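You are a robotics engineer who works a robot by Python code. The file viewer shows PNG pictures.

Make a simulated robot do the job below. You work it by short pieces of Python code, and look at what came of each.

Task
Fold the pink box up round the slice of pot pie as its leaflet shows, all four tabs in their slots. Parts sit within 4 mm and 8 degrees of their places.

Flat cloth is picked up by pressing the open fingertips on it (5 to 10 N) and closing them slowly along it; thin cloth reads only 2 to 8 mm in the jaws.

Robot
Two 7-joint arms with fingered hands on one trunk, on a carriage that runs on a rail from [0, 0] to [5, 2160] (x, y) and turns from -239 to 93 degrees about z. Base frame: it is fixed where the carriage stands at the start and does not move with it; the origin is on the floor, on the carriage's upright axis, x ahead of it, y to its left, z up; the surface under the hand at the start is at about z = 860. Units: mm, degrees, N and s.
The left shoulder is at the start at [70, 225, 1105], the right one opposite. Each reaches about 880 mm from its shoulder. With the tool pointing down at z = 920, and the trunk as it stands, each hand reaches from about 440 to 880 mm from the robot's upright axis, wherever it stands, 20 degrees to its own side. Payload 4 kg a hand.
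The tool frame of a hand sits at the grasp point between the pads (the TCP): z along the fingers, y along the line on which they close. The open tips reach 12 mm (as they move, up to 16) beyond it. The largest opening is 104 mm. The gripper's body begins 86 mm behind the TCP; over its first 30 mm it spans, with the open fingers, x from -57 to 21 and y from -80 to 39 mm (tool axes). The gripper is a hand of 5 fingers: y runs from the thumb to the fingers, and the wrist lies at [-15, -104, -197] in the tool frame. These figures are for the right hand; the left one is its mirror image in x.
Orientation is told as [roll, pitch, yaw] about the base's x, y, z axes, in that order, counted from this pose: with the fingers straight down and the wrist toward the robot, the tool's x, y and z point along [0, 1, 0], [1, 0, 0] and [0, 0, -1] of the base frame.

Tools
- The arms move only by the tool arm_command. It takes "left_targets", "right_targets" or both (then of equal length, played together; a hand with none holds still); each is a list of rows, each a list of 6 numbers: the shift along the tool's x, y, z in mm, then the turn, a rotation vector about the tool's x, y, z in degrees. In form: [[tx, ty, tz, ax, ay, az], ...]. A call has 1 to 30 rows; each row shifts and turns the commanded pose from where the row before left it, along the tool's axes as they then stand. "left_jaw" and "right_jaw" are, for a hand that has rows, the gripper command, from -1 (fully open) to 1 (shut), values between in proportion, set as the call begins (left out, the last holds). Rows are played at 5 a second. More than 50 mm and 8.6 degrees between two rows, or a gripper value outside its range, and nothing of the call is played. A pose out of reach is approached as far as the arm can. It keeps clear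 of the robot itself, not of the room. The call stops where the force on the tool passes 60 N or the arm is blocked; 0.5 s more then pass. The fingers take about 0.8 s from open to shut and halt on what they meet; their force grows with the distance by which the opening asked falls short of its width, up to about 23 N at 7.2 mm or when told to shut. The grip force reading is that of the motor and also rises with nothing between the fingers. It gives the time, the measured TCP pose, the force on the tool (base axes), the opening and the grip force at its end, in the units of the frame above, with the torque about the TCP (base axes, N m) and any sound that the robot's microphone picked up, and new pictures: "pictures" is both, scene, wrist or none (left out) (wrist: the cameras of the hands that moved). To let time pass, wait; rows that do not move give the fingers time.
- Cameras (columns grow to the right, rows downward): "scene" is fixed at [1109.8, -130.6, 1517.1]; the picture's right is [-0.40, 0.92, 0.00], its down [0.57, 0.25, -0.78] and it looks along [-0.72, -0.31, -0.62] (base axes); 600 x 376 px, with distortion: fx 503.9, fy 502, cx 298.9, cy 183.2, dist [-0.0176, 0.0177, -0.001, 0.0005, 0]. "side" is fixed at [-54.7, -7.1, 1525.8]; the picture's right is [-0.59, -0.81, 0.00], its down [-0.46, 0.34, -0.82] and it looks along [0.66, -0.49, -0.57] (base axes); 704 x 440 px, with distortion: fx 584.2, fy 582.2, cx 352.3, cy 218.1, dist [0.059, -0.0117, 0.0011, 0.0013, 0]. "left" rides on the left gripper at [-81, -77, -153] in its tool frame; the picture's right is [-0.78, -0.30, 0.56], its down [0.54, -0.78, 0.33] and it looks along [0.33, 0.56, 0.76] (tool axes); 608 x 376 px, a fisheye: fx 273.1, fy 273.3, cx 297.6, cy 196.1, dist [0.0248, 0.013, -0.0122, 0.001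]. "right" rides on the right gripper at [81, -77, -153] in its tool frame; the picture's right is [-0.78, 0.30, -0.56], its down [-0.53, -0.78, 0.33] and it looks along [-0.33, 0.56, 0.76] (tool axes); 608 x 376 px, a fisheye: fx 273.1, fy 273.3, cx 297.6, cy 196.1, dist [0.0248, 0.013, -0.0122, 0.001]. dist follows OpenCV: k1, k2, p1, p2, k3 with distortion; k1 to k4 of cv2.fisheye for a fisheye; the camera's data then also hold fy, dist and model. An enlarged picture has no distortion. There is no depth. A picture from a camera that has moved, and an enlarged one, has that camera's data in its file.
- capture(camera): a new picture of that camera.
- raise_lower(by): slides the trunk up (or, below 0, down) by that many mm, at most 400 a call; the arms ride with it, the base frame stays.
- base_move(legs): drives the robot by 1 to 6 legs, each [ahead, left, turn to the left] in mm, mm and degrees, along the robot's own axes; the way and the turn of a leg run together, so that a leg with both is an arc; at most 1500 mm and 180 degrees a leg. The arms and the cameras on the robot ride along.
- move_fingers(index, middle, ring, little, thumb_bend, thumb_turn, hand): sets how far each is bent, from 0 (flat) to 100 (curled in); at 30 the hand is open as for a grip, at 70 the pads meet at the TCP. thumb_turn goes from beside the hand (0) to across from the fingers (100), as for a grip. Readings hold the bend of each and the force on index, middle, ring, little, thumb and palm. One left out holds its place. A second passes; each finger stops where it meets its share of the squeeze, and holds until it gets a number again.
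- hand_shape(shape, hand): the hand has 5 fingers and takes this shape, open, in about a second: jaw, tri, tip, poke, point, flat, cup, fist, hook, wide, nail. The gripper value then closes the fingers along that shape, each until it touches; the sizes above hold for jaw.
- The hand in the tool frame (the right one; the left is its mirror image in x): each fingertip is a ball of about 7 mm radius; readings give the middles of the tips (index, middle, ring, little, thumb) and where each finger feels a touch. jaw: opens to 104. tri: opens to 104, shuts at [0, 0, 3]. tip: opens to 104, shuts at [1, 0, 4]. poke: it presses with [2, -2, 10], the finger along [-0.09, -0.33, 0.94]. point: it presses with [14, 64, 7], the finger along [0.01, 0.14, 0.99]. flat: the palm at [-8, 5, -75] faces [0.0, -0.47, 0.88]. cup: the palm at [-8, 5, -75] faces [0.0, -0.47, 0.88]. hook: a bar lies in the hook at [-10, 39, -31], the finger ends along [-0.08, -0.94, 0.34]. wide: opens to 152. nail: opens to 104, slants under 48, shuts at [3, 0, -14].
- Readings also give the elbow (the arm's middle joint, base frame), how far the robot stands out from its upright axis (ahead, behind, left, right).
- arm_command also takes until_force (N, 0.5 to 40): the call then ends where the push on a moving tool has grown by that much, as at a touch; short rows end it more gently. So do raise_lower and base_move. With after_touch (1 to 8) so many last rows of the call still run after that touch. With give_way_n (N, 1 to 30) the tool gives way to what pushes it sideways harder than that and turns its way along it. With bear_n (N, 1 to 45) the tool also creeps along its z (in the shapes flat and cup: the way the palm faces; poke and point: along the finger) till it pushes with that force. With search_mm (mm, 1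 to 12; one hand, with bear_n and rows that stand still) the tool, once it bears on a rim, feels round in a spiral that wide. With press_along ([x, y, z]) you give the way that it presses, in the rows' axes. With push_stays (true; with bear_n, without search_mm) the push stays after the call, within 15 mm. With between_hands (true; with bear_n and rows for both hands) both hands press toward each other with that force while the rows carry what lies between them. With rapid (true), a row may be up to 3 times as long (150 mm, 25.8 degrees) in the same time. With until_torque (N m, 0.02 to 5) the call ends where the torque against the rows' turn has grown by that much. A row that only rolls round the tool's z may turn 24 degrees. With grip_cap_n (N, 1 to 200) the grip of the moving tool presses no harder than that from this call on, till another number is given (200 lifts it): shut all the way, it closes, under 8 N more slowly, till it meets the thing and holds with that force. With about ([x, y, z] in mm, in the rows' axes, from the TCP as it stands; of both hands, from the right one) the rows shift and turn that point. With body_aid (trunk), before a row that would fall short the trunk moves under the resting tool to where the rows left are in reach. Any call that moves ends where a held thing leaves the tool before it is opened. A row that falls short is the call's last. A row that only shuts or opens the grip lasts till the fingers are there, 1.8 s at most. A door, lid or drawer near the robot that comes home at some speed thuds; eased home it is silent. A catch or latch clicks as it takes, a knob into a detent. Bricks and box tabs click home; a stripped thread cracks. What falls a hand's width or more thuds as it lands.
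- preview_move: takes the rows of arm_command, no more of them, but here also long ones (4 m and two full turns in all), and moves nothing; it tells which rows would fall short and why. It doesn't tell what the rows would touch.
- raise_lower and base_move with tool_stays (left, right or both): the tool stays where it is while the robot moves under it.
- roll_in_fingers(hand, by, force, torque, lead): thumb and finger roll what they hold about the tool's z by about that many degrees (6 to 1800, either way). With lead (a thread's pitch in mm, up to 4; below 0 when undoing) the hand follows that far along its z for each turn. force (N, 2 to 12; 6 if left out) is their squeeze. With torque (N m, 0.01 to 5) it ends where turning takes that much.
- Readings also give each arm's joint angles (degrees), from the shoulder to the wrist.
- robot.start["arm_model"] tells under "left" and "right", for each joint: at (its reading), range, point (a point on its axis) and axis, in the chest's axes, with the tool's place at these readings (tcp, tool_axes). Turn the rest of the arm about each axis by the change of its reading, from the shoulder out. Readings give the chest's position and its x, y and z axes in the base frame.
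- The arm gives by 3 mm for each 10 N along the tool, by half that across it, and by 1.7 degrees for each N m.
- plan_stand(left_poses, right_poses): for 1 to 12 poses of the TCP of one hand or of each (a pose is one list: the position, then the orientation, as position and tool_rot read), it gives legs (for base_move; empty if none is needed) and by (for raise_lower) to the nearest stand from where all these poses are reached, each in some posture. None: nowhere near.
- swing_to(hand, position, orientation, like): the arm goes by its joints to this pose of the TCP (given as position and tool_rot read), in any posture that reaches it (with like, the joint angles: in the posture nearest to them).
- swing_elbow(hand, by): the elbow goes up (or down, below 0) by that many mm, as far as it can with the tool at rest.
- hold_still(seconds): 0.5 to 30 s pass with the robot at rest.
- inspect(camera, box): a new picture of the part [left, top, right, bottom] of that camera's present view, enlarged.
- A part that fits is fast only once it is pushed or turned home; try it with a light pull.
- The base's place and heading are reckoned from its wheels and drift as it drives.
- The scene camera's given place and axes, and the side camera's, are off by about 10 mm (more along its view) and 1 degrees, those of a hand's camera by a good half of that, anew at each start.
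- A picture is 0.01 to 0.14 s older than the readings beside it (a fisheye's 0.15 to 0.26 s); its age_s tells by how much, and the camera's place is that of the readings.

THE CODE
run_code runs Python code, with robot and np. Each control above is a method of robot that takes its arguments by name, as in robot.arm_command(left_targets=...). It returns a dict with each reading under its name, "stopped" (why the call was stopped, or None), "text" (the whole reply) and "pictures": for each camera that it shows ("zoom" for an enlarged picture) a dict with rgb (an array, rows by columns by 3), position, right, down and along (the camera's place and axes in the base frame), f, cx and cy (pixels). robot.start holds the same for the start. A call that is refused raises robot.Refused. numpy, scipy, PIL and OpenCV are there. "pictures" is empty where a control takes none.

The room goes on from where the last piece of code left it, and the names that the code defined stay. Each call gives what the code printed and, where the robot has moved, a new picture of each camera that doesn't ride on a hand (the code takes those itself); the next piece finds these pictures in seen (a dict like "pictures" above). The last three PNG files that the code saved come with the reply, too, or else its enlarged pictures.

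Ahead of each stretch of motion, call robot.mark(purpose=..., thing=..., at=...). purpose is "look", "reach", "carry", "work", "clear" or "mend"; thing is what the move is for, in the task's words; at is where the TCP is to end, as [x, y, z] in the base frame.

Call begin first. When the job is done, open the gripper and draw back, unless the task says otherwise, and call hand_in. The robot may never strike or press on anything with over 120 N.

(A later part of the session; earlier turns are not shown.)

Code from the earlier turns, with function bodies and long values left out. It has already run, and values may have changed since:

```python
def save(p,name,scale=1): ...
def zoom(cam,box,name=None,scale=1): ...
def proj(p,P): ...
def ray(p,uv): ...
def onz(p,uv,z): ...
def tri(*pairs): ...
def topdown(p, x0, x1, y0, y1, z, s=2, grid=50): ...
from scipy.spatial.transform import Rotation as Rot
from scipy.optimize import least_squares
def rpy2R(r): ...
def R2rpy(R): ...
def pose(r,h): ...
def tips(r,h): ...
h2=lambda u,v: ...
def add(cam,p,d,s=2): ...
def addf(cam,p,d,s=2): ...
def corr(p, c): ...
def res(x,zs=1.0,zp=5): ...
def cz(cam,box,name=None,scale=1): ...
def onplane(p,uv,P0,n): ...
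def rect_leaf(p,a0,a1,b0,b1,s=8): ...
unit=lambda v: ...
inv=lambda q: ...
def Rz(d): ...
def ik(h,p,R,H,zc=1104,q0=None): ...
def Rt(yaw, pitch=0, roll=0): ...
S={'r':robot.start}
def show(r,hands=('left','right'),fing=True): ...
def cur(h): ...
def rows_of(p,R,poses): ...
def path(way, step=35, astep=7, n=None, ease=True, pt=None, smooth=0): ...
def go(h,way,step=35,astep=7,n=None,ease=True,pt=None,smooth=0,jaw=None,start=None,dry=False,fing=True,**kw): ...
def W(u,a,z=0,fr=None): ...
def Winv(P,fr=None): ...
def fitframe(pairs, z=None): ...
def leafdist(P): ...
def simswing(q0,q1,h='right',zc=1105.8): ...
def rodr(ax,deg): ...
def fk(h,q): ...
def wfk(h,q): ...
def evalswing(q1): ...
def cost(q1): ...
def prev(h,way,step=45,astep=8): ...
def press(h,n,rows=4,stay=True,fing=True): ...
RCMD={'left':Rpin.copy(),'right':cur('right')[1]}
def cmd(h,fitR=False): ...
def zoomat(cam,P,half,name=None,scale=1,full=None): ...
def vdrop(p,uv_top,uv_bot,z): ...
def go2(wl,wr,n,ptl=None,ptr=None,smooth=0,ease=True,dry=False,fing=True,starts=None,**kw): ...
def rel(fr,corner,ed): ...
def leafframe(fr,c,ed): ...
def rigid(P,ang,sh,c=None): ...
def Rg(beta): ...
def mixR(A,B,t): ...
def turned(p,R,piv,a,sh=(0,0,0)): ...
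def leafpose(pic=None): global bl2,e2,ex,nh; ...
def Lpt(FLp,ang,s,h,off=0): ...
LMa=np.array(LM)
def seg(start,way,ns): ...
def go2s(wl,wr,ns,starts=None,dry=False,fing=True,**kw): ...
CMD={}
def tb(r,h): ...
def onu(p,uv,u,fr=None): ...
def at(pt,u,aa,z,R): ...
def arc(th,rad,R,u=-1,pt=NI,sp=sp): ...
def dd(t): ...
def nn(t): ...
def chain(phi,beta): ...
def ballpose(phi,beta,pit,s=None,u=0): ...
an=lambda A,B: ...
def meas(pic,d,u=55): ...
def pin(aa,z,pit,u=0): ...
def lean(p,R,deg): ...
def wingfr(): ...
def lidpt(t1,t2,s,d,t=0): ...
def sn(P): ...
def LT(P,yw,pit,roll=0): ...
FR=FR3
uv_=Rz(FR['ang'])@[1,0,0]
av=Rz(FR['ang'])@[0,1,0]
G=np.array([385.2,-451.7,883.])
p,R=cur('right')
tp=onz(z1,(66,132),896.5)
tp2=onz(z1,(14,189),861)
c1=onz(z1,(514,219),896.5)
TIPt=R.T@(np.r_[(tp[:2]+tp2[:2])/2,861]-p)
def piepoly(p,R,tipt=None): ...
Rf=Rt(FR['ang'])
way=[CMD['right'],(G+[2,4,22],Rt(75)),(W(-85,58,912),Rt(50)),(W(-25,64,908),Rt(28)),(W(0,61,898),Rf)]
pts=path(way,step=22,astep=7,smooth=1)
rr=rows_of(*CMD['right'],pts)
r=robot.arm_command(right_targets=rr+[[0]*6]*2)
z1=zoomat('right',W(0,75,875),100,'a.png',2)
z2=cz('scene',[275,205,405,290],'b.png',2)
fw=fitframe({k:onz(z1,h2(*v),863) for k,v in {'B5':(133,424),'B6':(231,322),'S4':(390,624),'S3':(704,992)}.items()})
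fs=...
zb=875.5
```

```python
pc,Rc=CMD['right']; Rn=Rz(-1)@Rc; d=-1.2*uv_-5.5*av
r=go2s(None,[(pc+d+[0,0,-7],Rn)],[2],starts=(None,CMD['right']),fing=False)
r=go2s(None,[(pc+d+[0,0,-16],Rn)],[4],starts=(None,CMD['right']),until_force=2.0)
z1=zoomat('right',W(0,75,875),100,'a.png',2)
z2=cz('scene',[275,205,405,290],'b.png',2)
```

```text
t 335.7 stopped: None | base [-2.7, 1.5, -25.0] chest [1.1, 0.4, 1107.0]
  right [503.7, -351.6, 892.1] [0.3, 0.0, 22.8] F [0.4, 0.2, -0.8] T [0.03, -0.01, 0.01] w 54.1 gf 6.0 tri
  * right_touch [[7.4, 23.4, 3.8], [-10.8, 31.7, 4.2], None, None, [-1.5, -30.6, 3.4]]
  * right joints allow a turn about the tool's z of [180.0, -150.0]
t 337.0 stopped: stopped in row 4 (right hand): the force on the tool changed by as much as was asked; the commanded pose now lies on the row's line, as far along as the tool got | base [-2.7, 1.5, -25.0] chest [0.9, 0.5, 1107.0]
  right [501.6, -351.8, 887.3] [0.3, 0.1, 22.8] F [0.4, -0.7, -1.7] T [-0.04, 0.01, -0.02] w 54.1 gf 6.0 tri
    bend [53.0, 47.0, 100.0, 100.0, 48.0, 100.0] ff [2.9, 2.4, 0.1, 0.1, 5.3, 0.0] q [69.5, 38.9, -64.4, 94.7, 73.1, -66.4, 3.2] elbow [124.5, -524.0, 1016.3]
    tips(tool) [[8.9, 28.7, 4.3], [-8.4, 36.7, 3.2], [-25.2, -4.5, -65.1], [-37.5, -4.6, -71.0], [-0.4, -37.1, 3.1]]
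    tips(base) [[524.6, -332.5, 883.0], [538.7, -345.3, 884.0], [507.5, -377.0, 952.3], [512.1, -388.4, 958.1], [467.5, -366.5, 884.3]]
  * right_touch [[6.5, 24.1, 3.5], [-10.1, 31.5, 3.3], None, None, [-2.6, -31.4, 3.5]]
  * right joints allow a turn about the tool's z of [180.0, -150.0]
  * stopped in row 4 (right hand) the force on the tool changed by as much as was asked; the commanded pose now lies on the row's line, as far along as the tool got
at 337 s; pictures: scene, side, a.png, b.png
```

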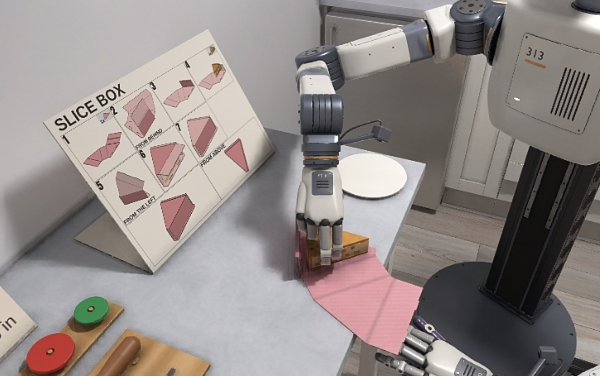

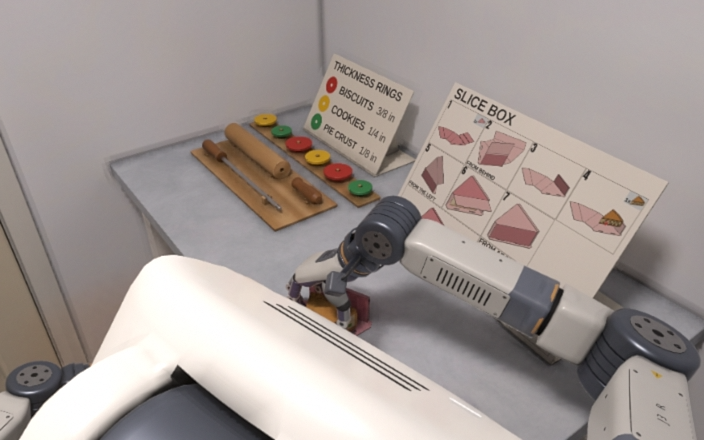

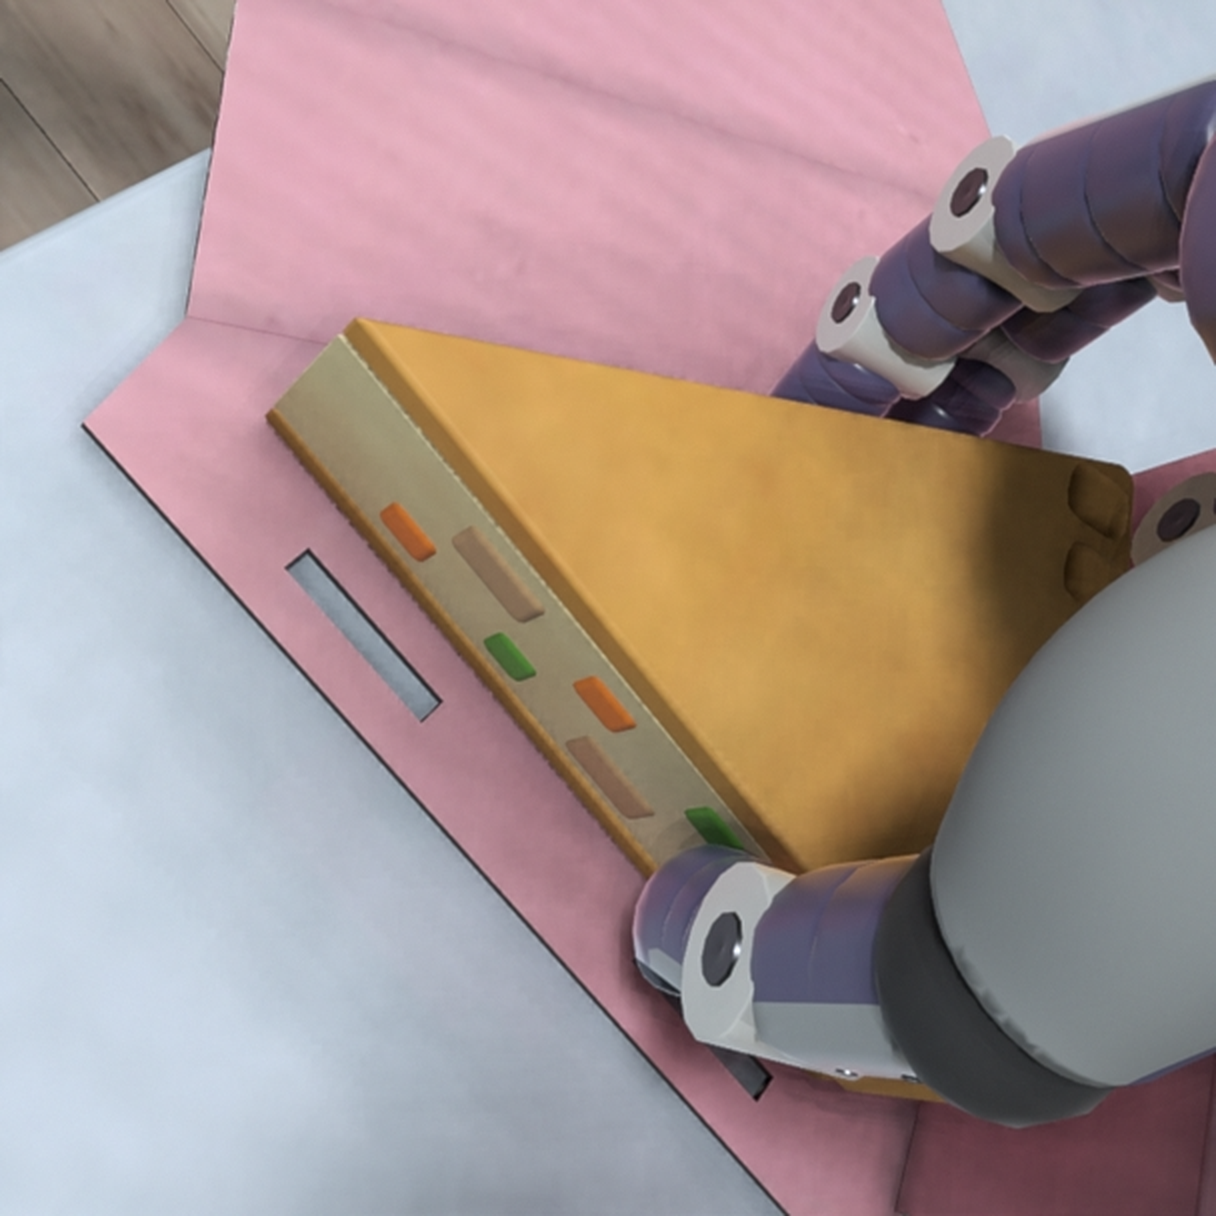

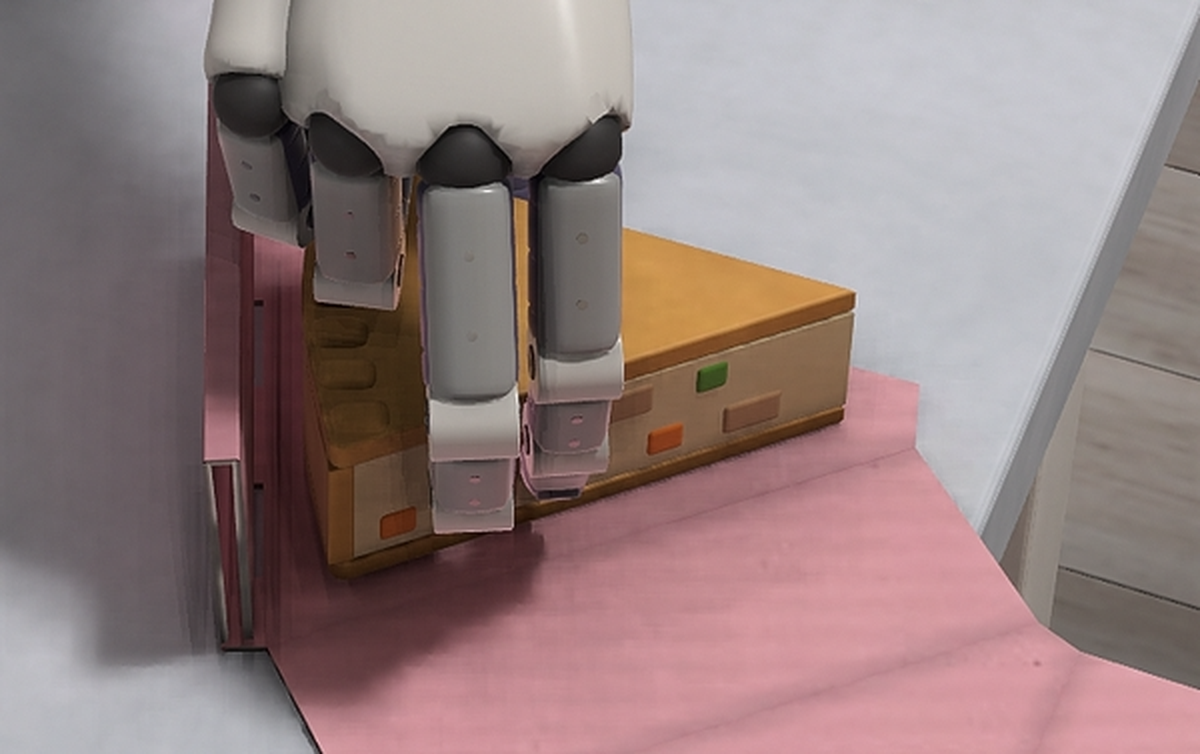

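```python
fw=fitframe({k:onz(z1,h2(*v),863) for k,v in {'B5':(83,425),'B6':(187,318),'S4':(364,635)}.items()})
fw['ang']
zb=863.2
print('wrist: tipb',Winv(onz(z1,h2(264,415),zb),fw),'tipt',Winv(onz(z1,h2(358,317),zb+35.5),fw),'c1t',Winv(onz(z1,h2(1132,470),zb+35.5),fw),'edge',Winv(onz(z1,h2(648,875),zb),fw))
print('scene: tipb',Winv(onz(z2,h2(843,421),zb),fs),'tipt',Winv(onz(z2,h2(856,293),zb+35.5),fs),'c1b',Winv(onz(z2,h2(333,578),zb),fs))
print(Winv(tri((z1,h2(264,415)),(z2,h2(843,421)))[0]),Winv(tri((z1,h2(187,318)),(z2,h2(915,447)))[0]))
c=cmd('right')
print(Winv(c[0]),Winv(cur('right')[0]))
```

```text
frame [ 525.58 -403.38] 23.76 res [0.2 0.3 0.4]
wrist: tipb [ -1.13 124.77 863.2 ] tipt [ -1.49 124.45 898.7 ] c1t [ 40.45  22.87 898.7 ] edge [-29.5   56.21 863.2 ]
scene: tipb [ -2.23 124.46 863.2 ] tipt [ -2.56 124.52 898.7 ] c1b [ 38.45  21.09 863.2 ]
[ -2.71 124.31 862.55] [  3.71 137.89 861.56]
  cmd right [ 503.  -351.5  888.1] [ 0.   0.  22.8] fit [ 0.4 -0.1 22.7] minus measured [1.4 0.3 0.8]
[ -1.75  55.81 888.1 ] [ -3.13  56.15 887.3 ]
at 337 s; pictures: scene, side
```

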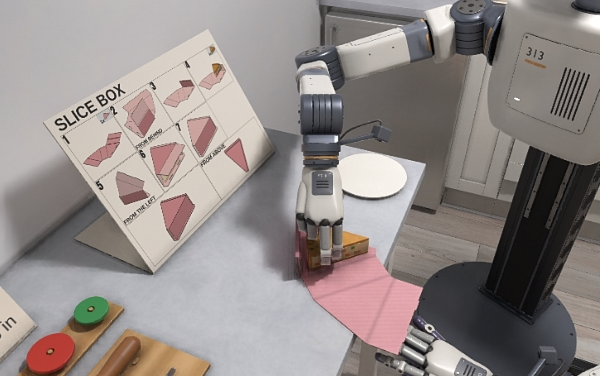

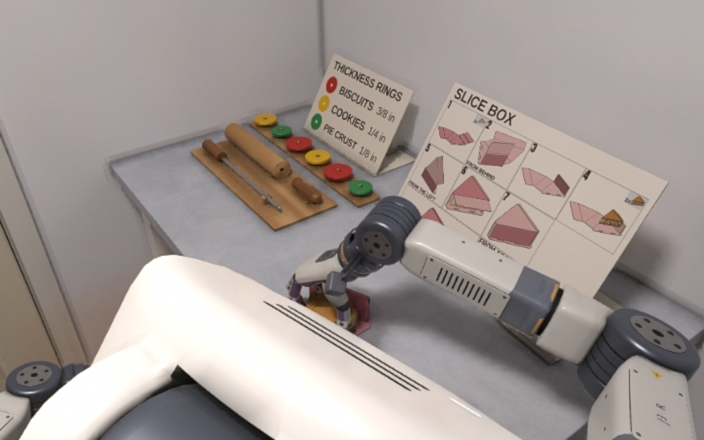

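```python
FR={'O':np.array([526.6,-402.4]),'ang':23.8}; uv_=Rz(FR['ang'])@[1,0,0]; av=Rz(FR['ang'])@[0,1,0]; yaw=FR['ang']-90
print('spine top', Winv(onz(z2,h2(222,461),913),fs), Winv(onz(z2,h2(224,68),913),fs))
d=0.3*uv_-1.9*av
r=go2s(None,[(c[0]+d,c[1]),(c[0]+d+[0,0,-1.5],c[1])],[1,1],starts=(None,c),fing=False)
robot.mark(purpose='clear',thing='slice of pot pie',at=(c[0]+[0,0,40]).round().tolist())
r=robot.arm_command(right_targets=[[0]*6]*2,right_jaw=-0.5); show(r,('right',))
st=CMD['right']
r=go2s(None,[(st[0]+[0,0,14],st[1]),(st[0]+[0,0,42],st[1])],[1,1],starts=(None,st),fing=False)
z1=zoomat('right',W(0,75,875),100,'a.png',2)
z2=cz('scene',[275,205,405,290],'b.png',2)
```

```text
spine top [ 54.46   0.31 913.  ] [-54.9    0.47 913.  ]
t 337.6 stopped: None | base [-2.7, 1.5, -25.0] chest [0.7, 0.8, 1107.1]
  right [504.4, -352.5, 887.5] [0.3, 0.1, 22.6] F [-0.8, 0.3, 1.3] T [0.01, 0.05, -0.03] w 54.1 gf 6.3 tri
  * right_touch [[7.4, 24.1, 4.5], [-10.2, 30.7, 2.9], None, None, [-2.4, -32.0, 3.1]]
  * right joints allow a turn about the tool's z of [180.0, -150.0]
t 339.2 stopped: None | base [-2.7, 1.5, -25.0] chest [0.9, 0.6, 1107.0]
  right [505.4, -353.2, 884.7] [0.3, 0.1, 22.7] F [-0.3, 0.0, -0.2] T [0.01, 0.03, 0.0] w 76.7 gf 0.2 tri
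    bend [39.0, 40.0, 96.0, 97.0, 42.0, 99.0] ff [0.0, 0.0, 0.0, 0.1, 0.1, 0.0] q [69.2, 38.7, -64.4, 94.1, 73.1, -66.0, 2.7] elbow [121.3, -524.7, 1015.7]
    tips(tool) [[9.2, 46.3, 4.3], [-8.4, 46.5, 4.3], [-24.7, -7.7, -55.6], [-37.1, -7.2, -63.6], [0.5, -46.9, 1.8]]
    tips(base) [[544.5, -326.8, 880.4], [551.5, -343.0, 880.3], [508.0, -379.2, 940.2], [513.3, -390.5, 948.1], [461.9, -370.8, 883.0]]
  * left_mean force [0.14, -0.25, 0.18]
  * right_mean force [-0.18, 0.21, 0.29]
  * right joints allow a turn about the tool's z of [180.0, -150.0]
t 340.0 stopped: None | base [-2.7, 1.5, -25.0] chest [0.8, 0.9, 1107.0]
  right [505.1, -354.2, 928.1] [0.2, 0.1, 22.7] F [-0.3, -0.4, 0.7] T [-0.04, 0.0, -0.01] w 76.7 gf 0.1 tri
  * right joints allow a turn about the tool's z of [190.0, -110.0]
at 340 s; pictures: scene, side, a.png, b.png
```

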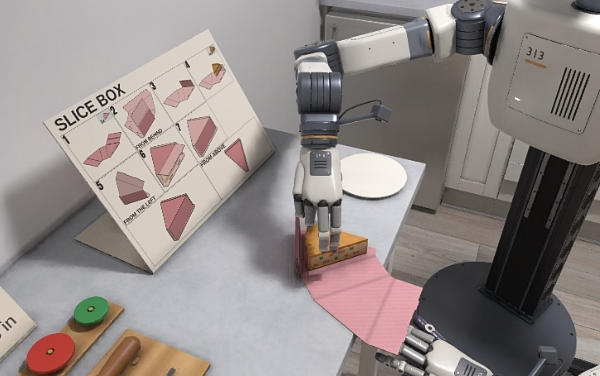

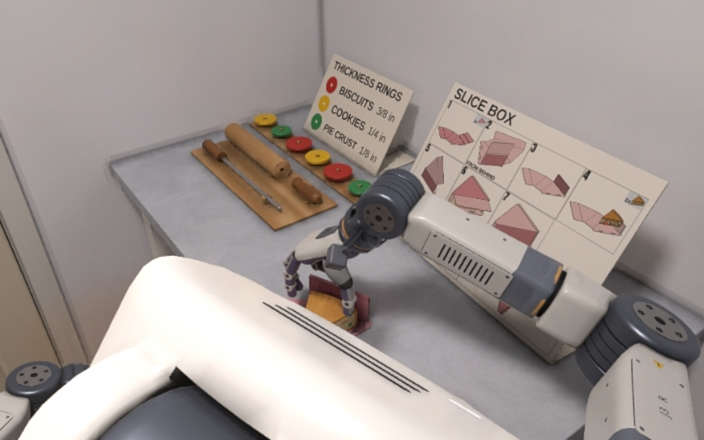

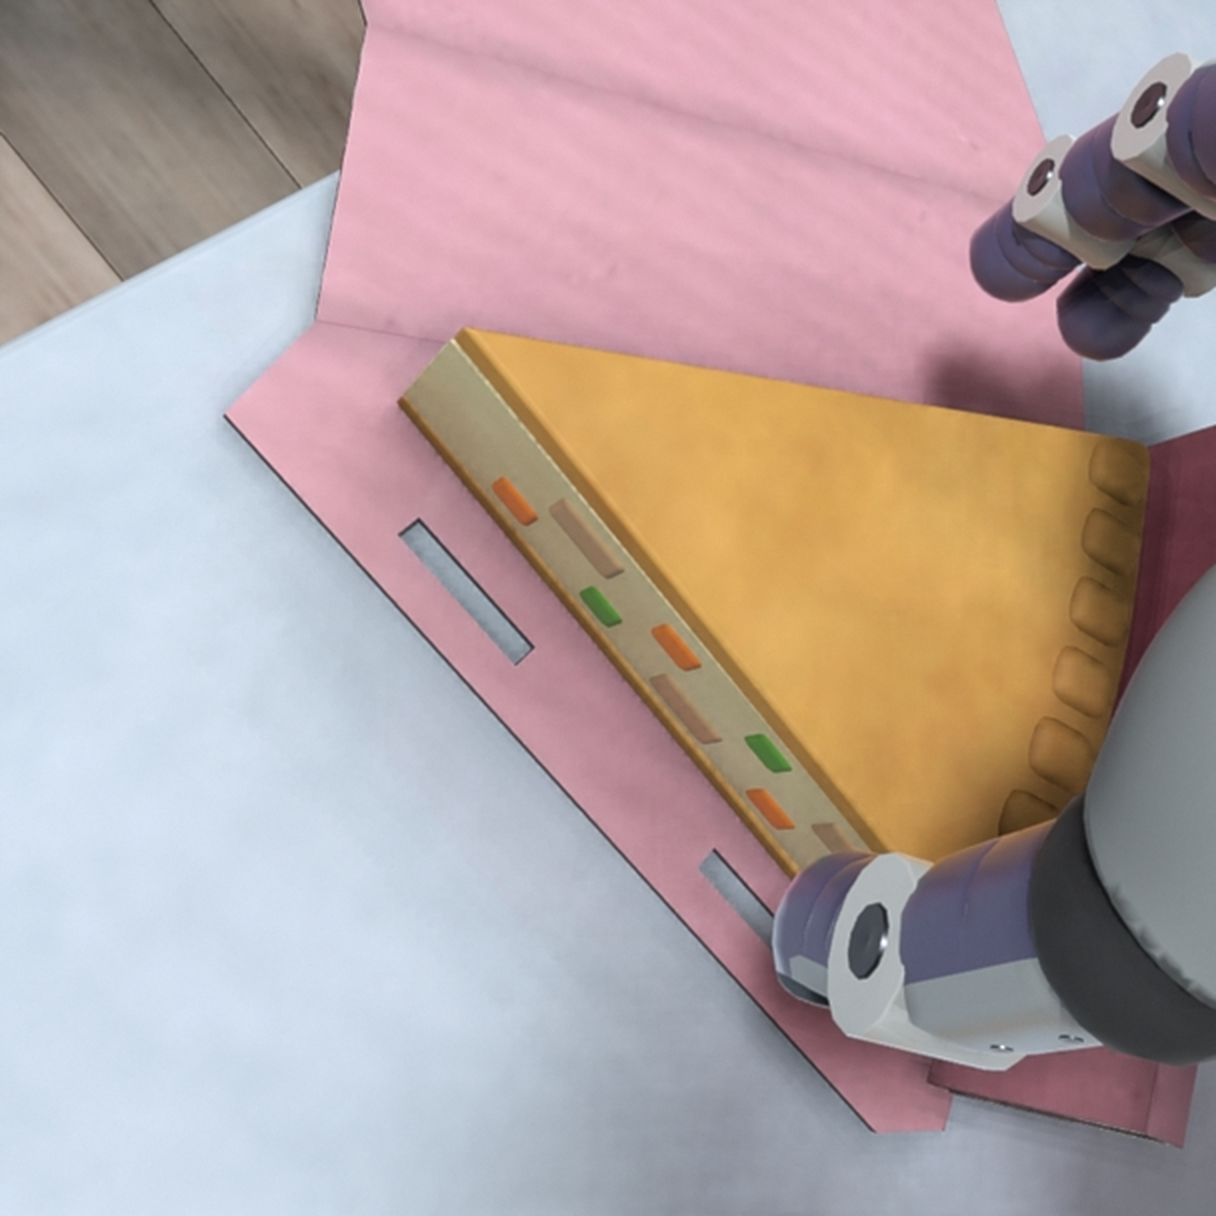

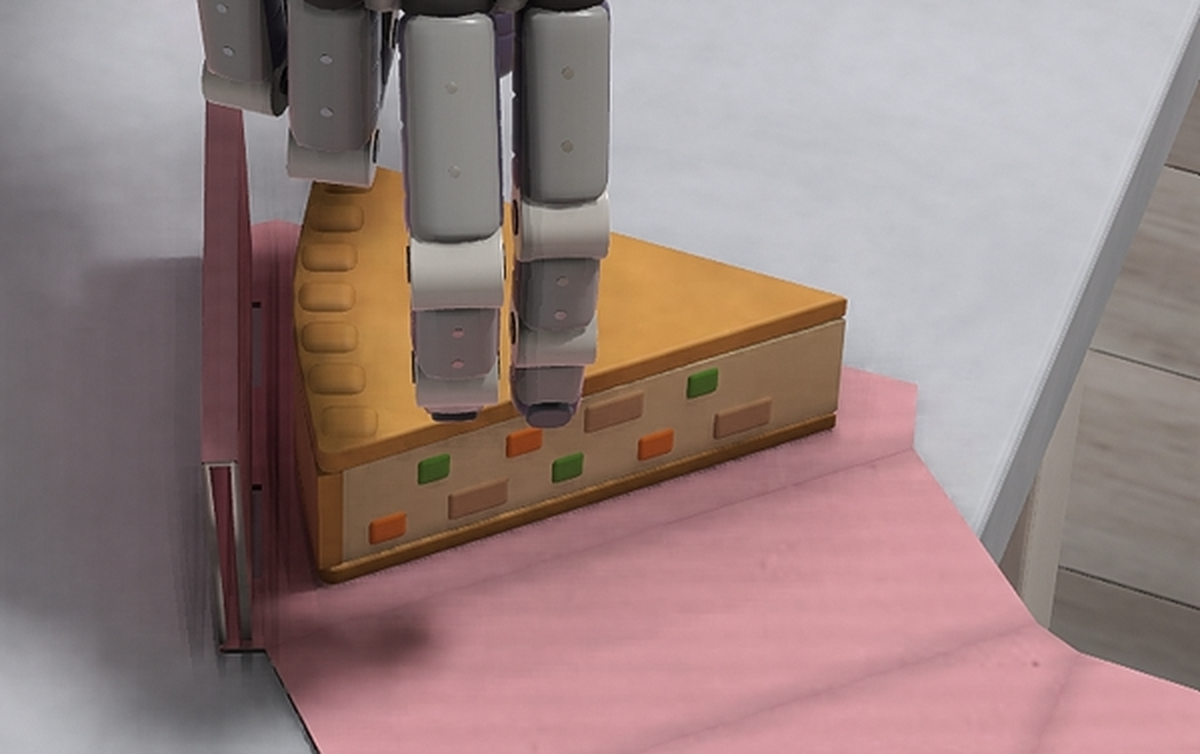

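```python
fw=fitframe({k:onz(z1,h2(*v),863) for k,v in {'B5':(224,414),'B6':(316,319),'S4':(466,591),'B4':(875,1130)}.items()})
fs=fitframe({k:onz(z2,h2(*v),863) for k,v in {'B5':(917,384),'B6':(913,448),'B2':(266,650),'W2':(1039,626),'L2':(1080,653)}.items()})
zb=863.0
print('wrist: tipb',Winv(onz(z1,h2(396,403),zb),fw),'tipt',Winv(onz(z1,h2(465,327),zb+35.5),fw),'c1t',Winv(onz(z1,h2(1150,446),zb+35.5),fw),'edge',Winv(onz(z1,h2(795,878),zb),fw))
print('scene: tipb',Winv(onz(z2,h2(834,428),zb),fs),'tipt',Winv(onz(z2,h2(847,300),zb+35.5),fs),'c1b',Winv(onz(z2,h2(323,583),zb),fs),'crust',Winv(onz(z2,h2(294,290),zb+35),fs))
print('spine wrist',Winv(onz(z1,h2(1148,1134),912.5),fw),Winv(onz(z1,h2(1184,1147),912.5),fw))
I_=np.array([8.0,20,4.4]); T_=np.array([0,-20,2.6]); M_=np.array([-8.8,20,4.4])
def f_(x):
    R_=Rt(x[0],x[1],25); v=R_@(I_-T_); return [v@av,v[2]]
x=least_squares(f_,[15,0]).x; RS=Rt(x[0],x[1],25); print(x)
pS=W(-25,0,920)-RS@((I_+T_)/2); print([Winv(pS+RS@k).round(1) for k in (I_,T_,M_)])
q,e,m,el=ik('right',pS,RS,-25,1107,q0=S['r']['right_joint angles']); pts_=wfk('right',q)[2]; print(q.round(),e,m,leafdist(pts_[3:]).round())
```

```text
frame [ 529.2  -404.22] 23.96 res [1.4 1.7 0.3 2.8]
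frame [ 527.93 -401.95] 23.91 res [0.2 0.3 0.1 0.4 0.2]
wrist: tipb [  0.65 123.7  863.  ] tipt [  1.38 123.33 898.5 ] c1t [ 44.72  15.06 898.5 ] edge [-36.6   35.41 863.  ]
scene: tipb [ -0.82 122.88 863.  ] tipt [ -1.14 122.98 898.5 ] c1b [ 39.04  19.46 863.  ] crust [ -6.14  14.56 898.  ]
spine wrist [-55.94  -1.6  912.5 ] [-55.71  -8.01 912.5 ]
[12.49  2.5 ]
[array([ -4.6,   0. , 920. ]), array([-45.4,  -0. , 920. ]), array([ -7.9, -14.9, 912.9])]
[ 72.  40. -60.  74.  98. -71.  -2.] 0.0007501472975535029 43.98758371720534 [182. 126. 167. 170.]
at 340 s; pictures: none, as the robot has not moved
```

```python
FR={'O':np.array([527.6,-402.3]),'ang':23.9}; uv_=Rz(FR['ang'])@[1,0,0]; av=Rz(FR['ang'])@[0,1,0]; yaw=FR['ang']-90
pS=W(-25,0.3,920)-RS@((I_+T_)/2)
robot.mark(purpose='reach',thing='back wall of the pink box (to hold the base down)',at=pS.round().tolist())
st=CMD['right']
r=go2s(None,[(W(-12,28,939),mixR(st[1],RS,0.45)),(pS+[0,0,14]+3*av,mixR(st[1],RS,0.92)),(pS+[0,0,5],RS)],[2,2,1],starts=(None,st),right_jaw=0.5)
print(tb(r,'right'))
z2=cz('scene',[262,195,342,290],'b.png',2)
z3=cz('side',[285,255,405,345],'c.png',1)
```

```text
t 341.5 stopped: None | base [-2.7, 1.5, -25.0] chest [0.9, 0.7, 1107.0]
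  right [508.0, -417.3, 926.9] [25.2, 2.5, 12.8] F [0.7, 0.4, -0.3] T [0.01, 0.01, 0.01] w 25.3 gf 0.1 tri
    bend [61.0, 60.0, 95.0, 96.0, 60.0, 100.0] ff [0.0, 0.0, 0.1, 0.0, 0.0, 0.1] q [69.7, 38.7, -54.4, 73.4, 95.0, -74.5, -1.8] elbow [123.9, -526.3, 1022.8]
    tips(tool) [[9.0, 20.1, 3.7], [-9.1, 19.7, 3.9], [-24.9, -7.1, -56.4], [-36.3, -8.0, -62.9], [-0.2, -20.8, 3.5]]
    tips(base) [[525.4, -403.4, 926.5], [528.3, -419.4, 918.6], [513.1, -463.9, 967.6], [515.2, -476.8, 968.7], [487.3, -420.7, 924.6]]
  * right joints allow a turn about the tool's z of [140.0, -60.0]
[[ -2.4  -0.1 926.5]
 [ -6.3 -16.  918.6]
 [-38.2 -50.4 967.6]
 [-41.5 -63.1 968.7]
 [-44.3  -0.5 924.6]]
at 342 s; pictures: scene, side, b.png, c.png
```

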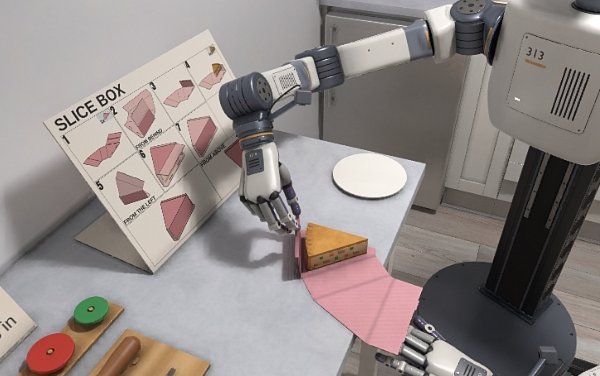

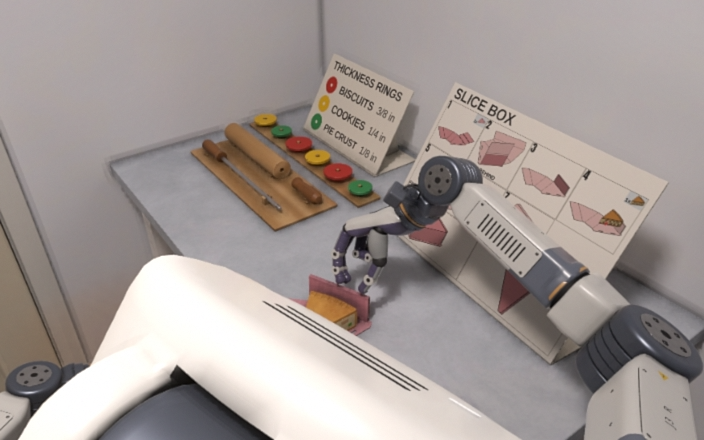

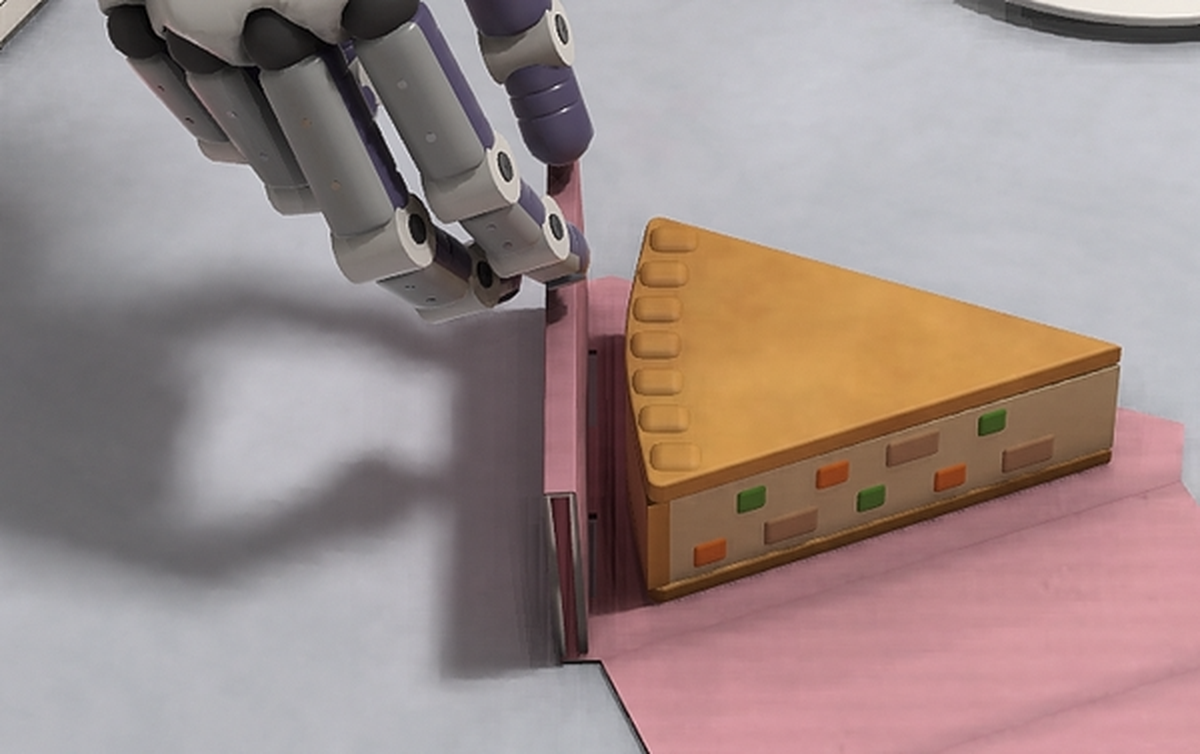

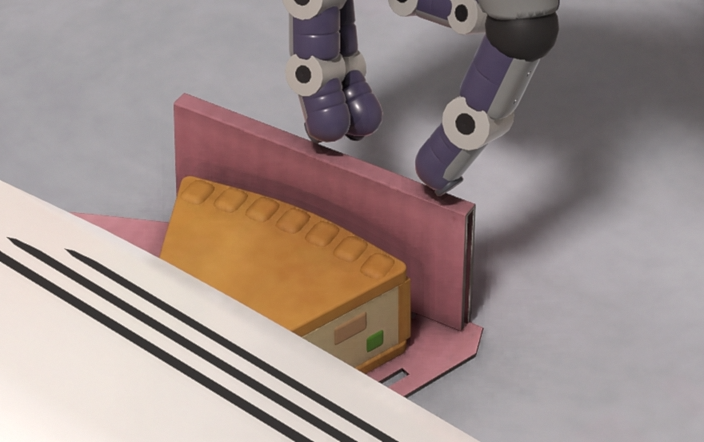

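```python
robot.mark(purpose='work',thing='back wall of the pink box (hold the base down)',at=pS.round().tolist())
st=CMD['right']
r=go2s(None,[(st[0]+[0,0,-5],RS)],[1],starts=(None,st),fing=False)
dn=(RS.T@[0,0,-1]).tolist(); sh_=(RS.T@(-0.5*av)).tolist()
r=robot.arm_command(right_targets=[[0]*6]*4+[sh_+[0,0,0]]*2+[[0]*6]*2,bear_n=12,press_along=dn,push_stays=True); show(r,('right',)); print(tb(r,'right'))
z2=cz('scene',[262,195,342,290],'b.png',2)
z3=cz('side',[285,255,405,345],'c.png',1)
```

```text
t 342.0 stopped: None | base [-2.7, 1.5, -25.0] chest [0.5, 0.8, 1107.1]
  right [507.6, -416.9, 924.3] [25.2, 2.5, 12.7] F [-0.1, -0.1, 2.6] T [-0.02, 0.06, 0.02] w 25.4 gf 0.1 tri
  * right_touch [None, None, None, None, [-5.0, -22.0, 12.3]]
  * right joints allow a turn about the tool's z of [140.0, -60.0]
t 344.0 stopped: None | base [-2.7, 1.5, -25.0] chest [-1.6, -0.4, 1107.3]
  right [507.7, -417.0, 924.3] [25.1, 2.7, 12.7] F [-0.1, -0.8, 10.5] T [-0.08, 0.22, 0.01] w 24.9 gf 0.0 tri
    bend [60.0, 60.0, 95.0, 96.0, 61.0, 100.0] ff [0.0, 0.1, 0.0, 0.0, 11.2, 0.1] q [69.3, 38.6, -54.3, 73.1, 94.8, -74.3, -2.2] elbow [122.8, -523.6, 1019.0]
    tips(tool) [[9.0, 20.1, 3.7], [-9.1, 19.7, 3.9], [-24.2, -6.4, -55.1], [-36.3, -8.0, -62.9], [0.3, -20.7, 3.1]]
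    tips(base) [[525.2, -403.1, 923.8], [528.0, -419.2, 916.0], [513.2, -462.2, 964.2], [514.9, -476.4, 966.2], [487.1, -420.0, 922.6]]
  * left_mean force [0.12, -0.06, 0.41]
  * right_mean force [0.54, -0.79, 11.38]
  * right_still pressing with 12
  * right_touch [None, None, None, None, [-6.0, -22.1, 12.0]]
  * right joints allow a turn about the tool's z of [140.0, -60.0]
[[ -2.5   0.3 923.8]
 [ -6.5 -15.6 916. ]
 [-37.4 -48.9 964.2]
 [-41.6 -62.6 966.2]
 [-44.2   0.2 922.6]]
at 344 s; pictures: scene, side, b.png, c.png
```

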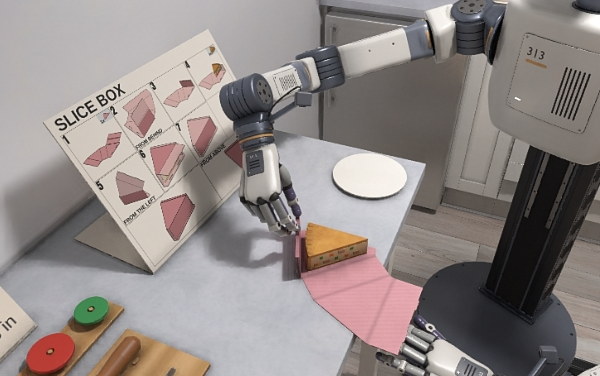

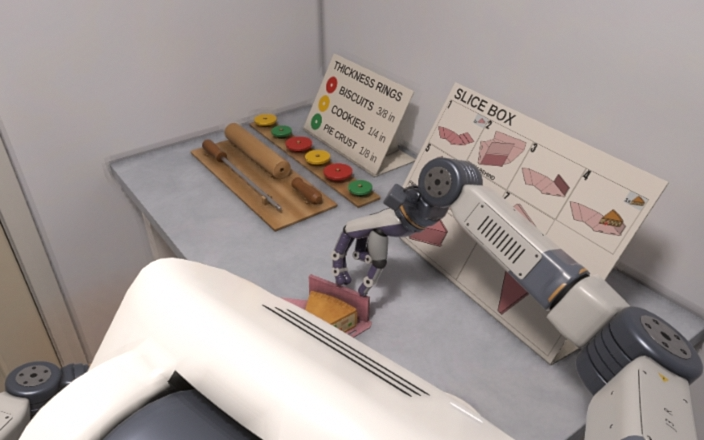

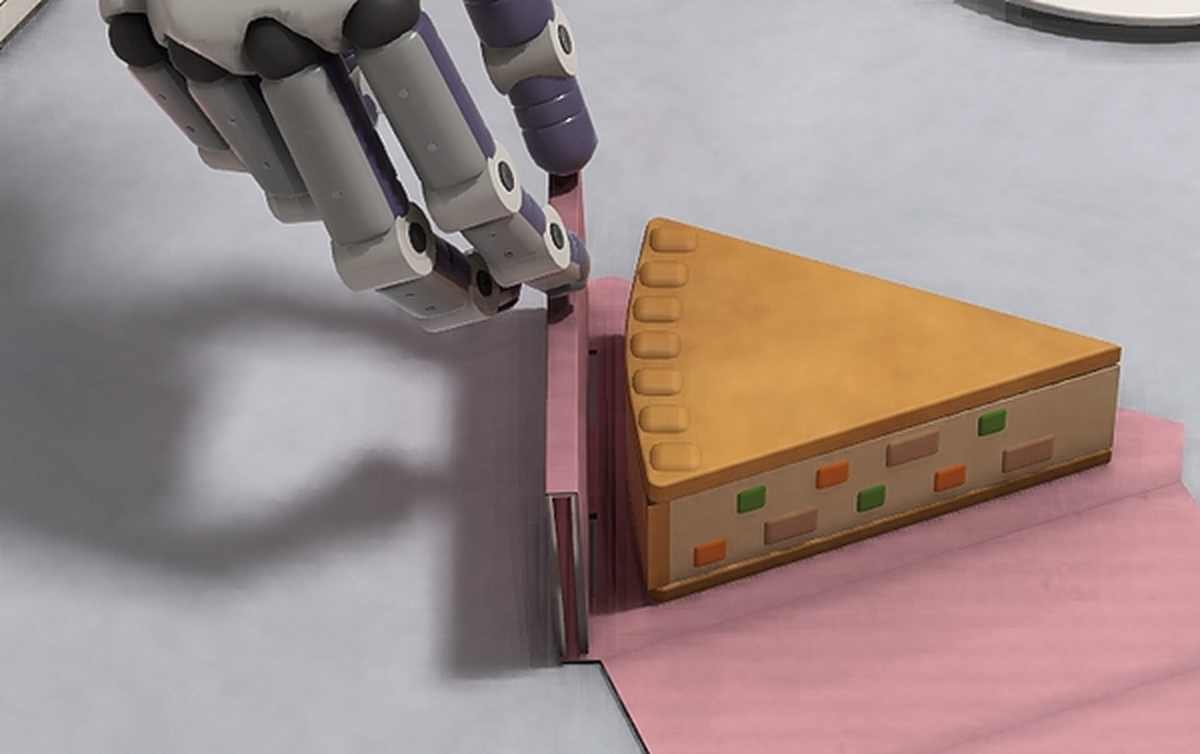

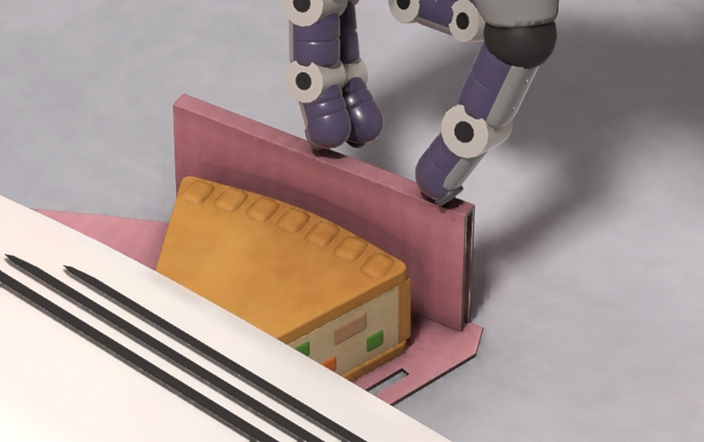

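```python
Rn=Rot.from_rotvec(5.0*av,degrees=True).as_matrix()@RS
rv=(RS.T@av*5.0/3).tolist(); sh_=(RS.T@(-0.6*av)).tolist()
r=robot.arm_command(right_targets=[sh_+rv]*3+[[0]*6]*2,about=[-5.5,-22,12],bear_n=13,press_along=(RS.T@[0,0,-1]).tolist(),push_stays=True); show(r,('right',)); print(tb(r,'right'))
RCMD['right']=Rn
z2=cz('scene',[262,195,342,290],'b.png',2)
```

```text
t 345.6 stopped: None | base [-2.7, 1.5, -25.0] chest [-1.7, -0.2, 1107.3]
  right [509.1, -418.7, 922.6] [24.4, 6.3, 12.4] F [0.7, 0.9, 13.4] T [0.17, -0.25, 0.0] w 25.1 gf 0.1 tri
    bend [62.0, 60.0, 95.0, 96.0, 61.0, 100.0] ff [13.3, 0.1, 0.0, 0.1, 0.0, 0.0] q [71.6, 36.5, -56.1, 70.1, 93.5, -77.4, -0.8] elbow [137.3, -520.3, 1026.9]
    tips(tool) [[8.9, 17.6, 2.7], [-9.1, 19.7, 3.9], [-24.2, -6.4, -55.1], [-36.3, -8.0, -62.9], [0.1, -21.4, 2.4]]
    tips(base) [[524.3, -405.9, 921.9], [528.9, -421.2, 913.2], [516.8, -462.9, 963.2], [518.5, -477.1, 965.5], [487.9, -422.3, 922.8]]
  * left_mean force [-0.16, -0.29, 0.29]
  * right_mean force [1.37, 0.18, 13.39]
  * right_still pressing with 13
  * right_touch [[4.8, 19.8, 10.2], None, None, None, None]
  * right joints allow a turn about the tool's z of [130.0, -50.0]
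[[ -4.4  -2.  921.9]
 [ -6.5 -17.8 913.2]
 [-34.4 -51.  963.2]
 [-38.6 -64.7 965.5]
 [-44.4  -2.2 922.8]]
at 346 s; pictures: scene, side, b.png
```

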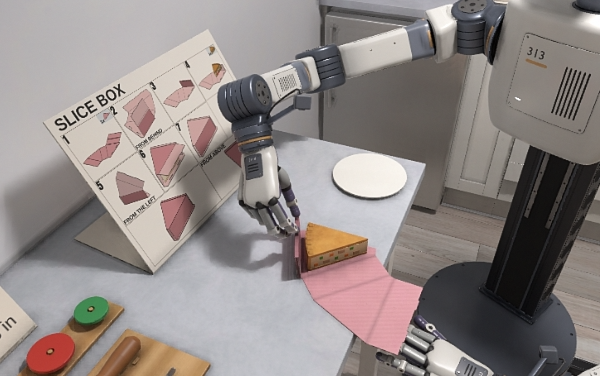

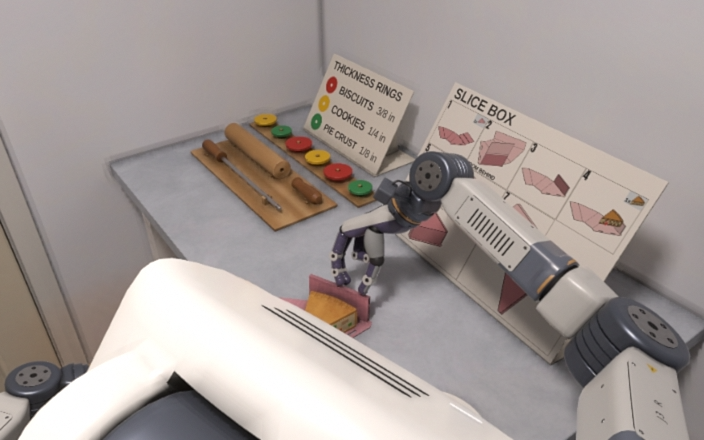

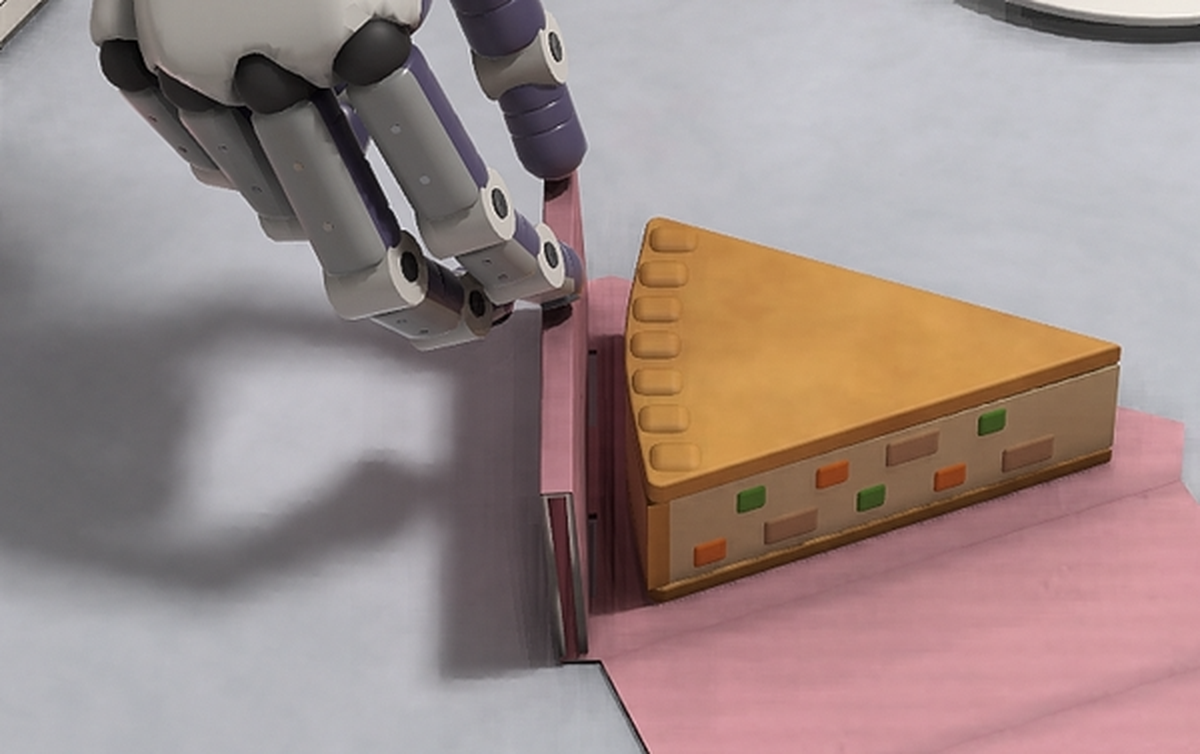

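```python
sl=cur('left'); print(sn(sl[0]+sl[1]@LMa))
way=[LT(lidpt(0,0,66,72,12),-100,-39)]
for t1,t2,d,yw,pit in [(4,0,76,-100,-38.5),(10,2,77,-100,-37.5),(18,5,77,-100.5,-36),(27,8,76,-101,-34),(36,10,76,-102,-32),(45,12,75,-103,-30),(54,13,75,-104,-28),(63,14,74,-105,-26.5),(72,15,74,-106,-25),(80,16,73,-107,-23.5),(86,17,73,-107.5,-22.5),(90,17,73,-108,-22)]:
    way.append(LT(lidpt(t1,t2,62,d,8.5),yw,pit))
q=S['r']['left_joint angles']
for p_,R_ in way:
    q,e,m,el=ik('left',p_,R_,-25,1107,q0=q); print((p_+R_@LMa).round(),q.round(),round(e,1))
r=go2s(way,None,[1]*len(way),starts=(sl,None),dry=True)
```

```text
[ 75.61 114.81 -15.51]
[ 614. -239.  850.] [ 36.  21. -20.  63. 102. -70. -82.] 0.0
[ 620. -239.  862.] [ 37.  22. -20.  63. 102. -70. -80.] 0.0
[ 620. -239.  878.] [ 38.  23. -22.  66. 102. -69. -76.] 0.0
[ 617. -242.  900.] [ 40.  25. -24.  69. 101. -69. -71.] 0.0
[ 610. -249.  921.] [ 42.  27. -27.  73. 101. -68. -66.] 0.0
[ 601. -258.  940.] [ 45.  28. -30.  76. 101. -68. -61.] 0.0
[ 590. -269.  956.] [ 48.  29. -34.  78. 101. -67. -57.] 0.0
[ 578. -281.  968.] [ 52.  29. -38.  80. 100. -67. -54.] 0.0
[ 565. -295.  977.] [ 54.  29. -41.  81. 100. -67. -51.] 0.0
[ 551. -309.  983.] [ 57.  29. -44.  82. 100. -66. -48.] 0.0
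[ 538. -322.  985.] [ 59.  28. -47.  82.  99. -66. -46.] 0.0
[ 528. -332.  985.] [ 61.  27. -49.  83.  99. -65. -44.] 0.0
[ 522. -338.  984.] [ 61.  26. -50.  83.  98. -65. -43.] 0.0
every row is in reach
left fingertips at the last pose, as now bent (base frame): [[507.0, -321.0, 979.0], [524.0, -339.0, 984.0], [548.0, -336.0, 984.0], [576.0, -320.0, 987.0], [492.0, -270.0, 991.0]]
at 346 s; pictures: scene, side
```

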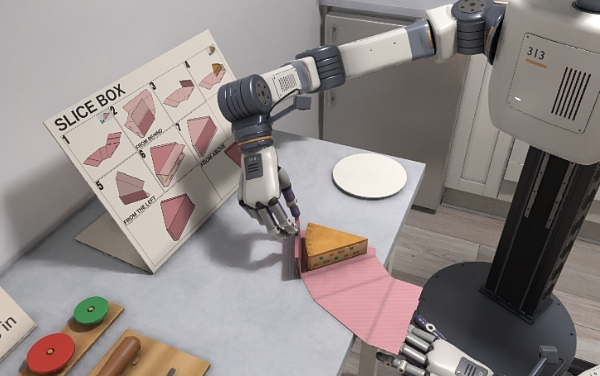

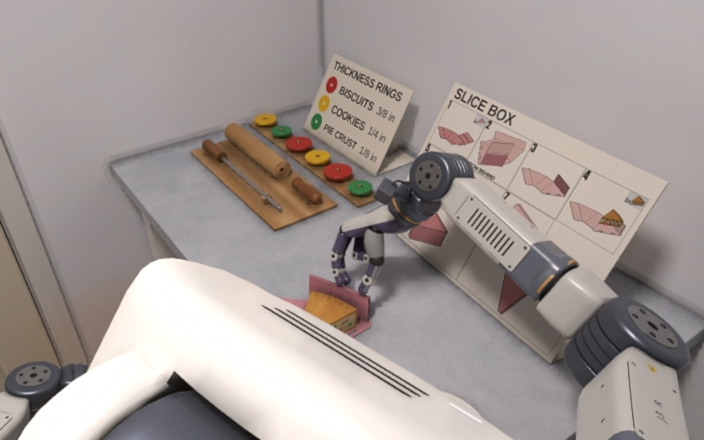

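```python
robot.mark(purpose='work',thing='side wall of the pink box (fold it up)',at=way[-1][0].round().tolist())
r=go2s(way,None,[1]*len(way),starts=(sl,None)); show(r,('right',),False)
z2=cz('scene',[250,180,410,300],'b.png',2)
z3=cz('side',[255,225,405,345],'c.png',1)
z1=zoomat('left',W(20,70,900),110,'a.png',1)
```

```text
t 349.5 stopped: None | base [-2.7, 1.5, -25.0] chest [-1.6, 2.0, 1108.4]
  left [542.2, -250.1, 924.6] [-0.1, -22.0, -107.9] F [-0.2, 0.3, 0.5] T [-0.04, 0.03, 0.0] w 0.0 gf 0.0 flat
    bend [1.0, 0.0, 1.0, 0.0, 32.0, 0.0] ff [0.3, 0.1, 0.1, 0.1, 0.0, 0.0] q [76.9, 32.4, -76.2, 81.1, 119.7, -49.9, -50.4] elbow [494.0, 203.2, 1046.7]
    tips(tool) [[-11.4, 93.0, -20.6], [9.7, 105.9, -19.7], [33.0, 97.3, -23.6], [54.9, 76.7, -36.6], [-41.5, 57.0, -47.1]]
    tips(base) [[507.3, -321.3, 978.6], [523.6, -339.5, 982.5], [548.6, -337.7, 982.9], [576.8, -321.7, 987.2], [492.0, -270.8, 989.7]]
  * right_still pressing with 13
  * right_touch [[3.8, 21.7, 11.6], None, None, None, None]
  * left joints allow a turn about the tool's z of [120.0, -30.0]
t 349.5 stopped: None | base [-2.7, 1.5, -25.0] chest [-1.6, 2.0, 1108.4]
  right [508.7, -418.8, 922.8] [24.4, 6.4, 12.4] F [-1.7, -0.4, 13.5] T [0.18, -0.2, 0.06] w 24.6 gf 0.1 tri
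  * right_still pressing with 13
  * right_touch [[3.8, 21.7, 11.6], None, None, None, None]
  * left joints allow a turn about the tool's z of [120.0, -30.0]
at 350 s; pictures: scene, side, b.png, c.png, a.png
```

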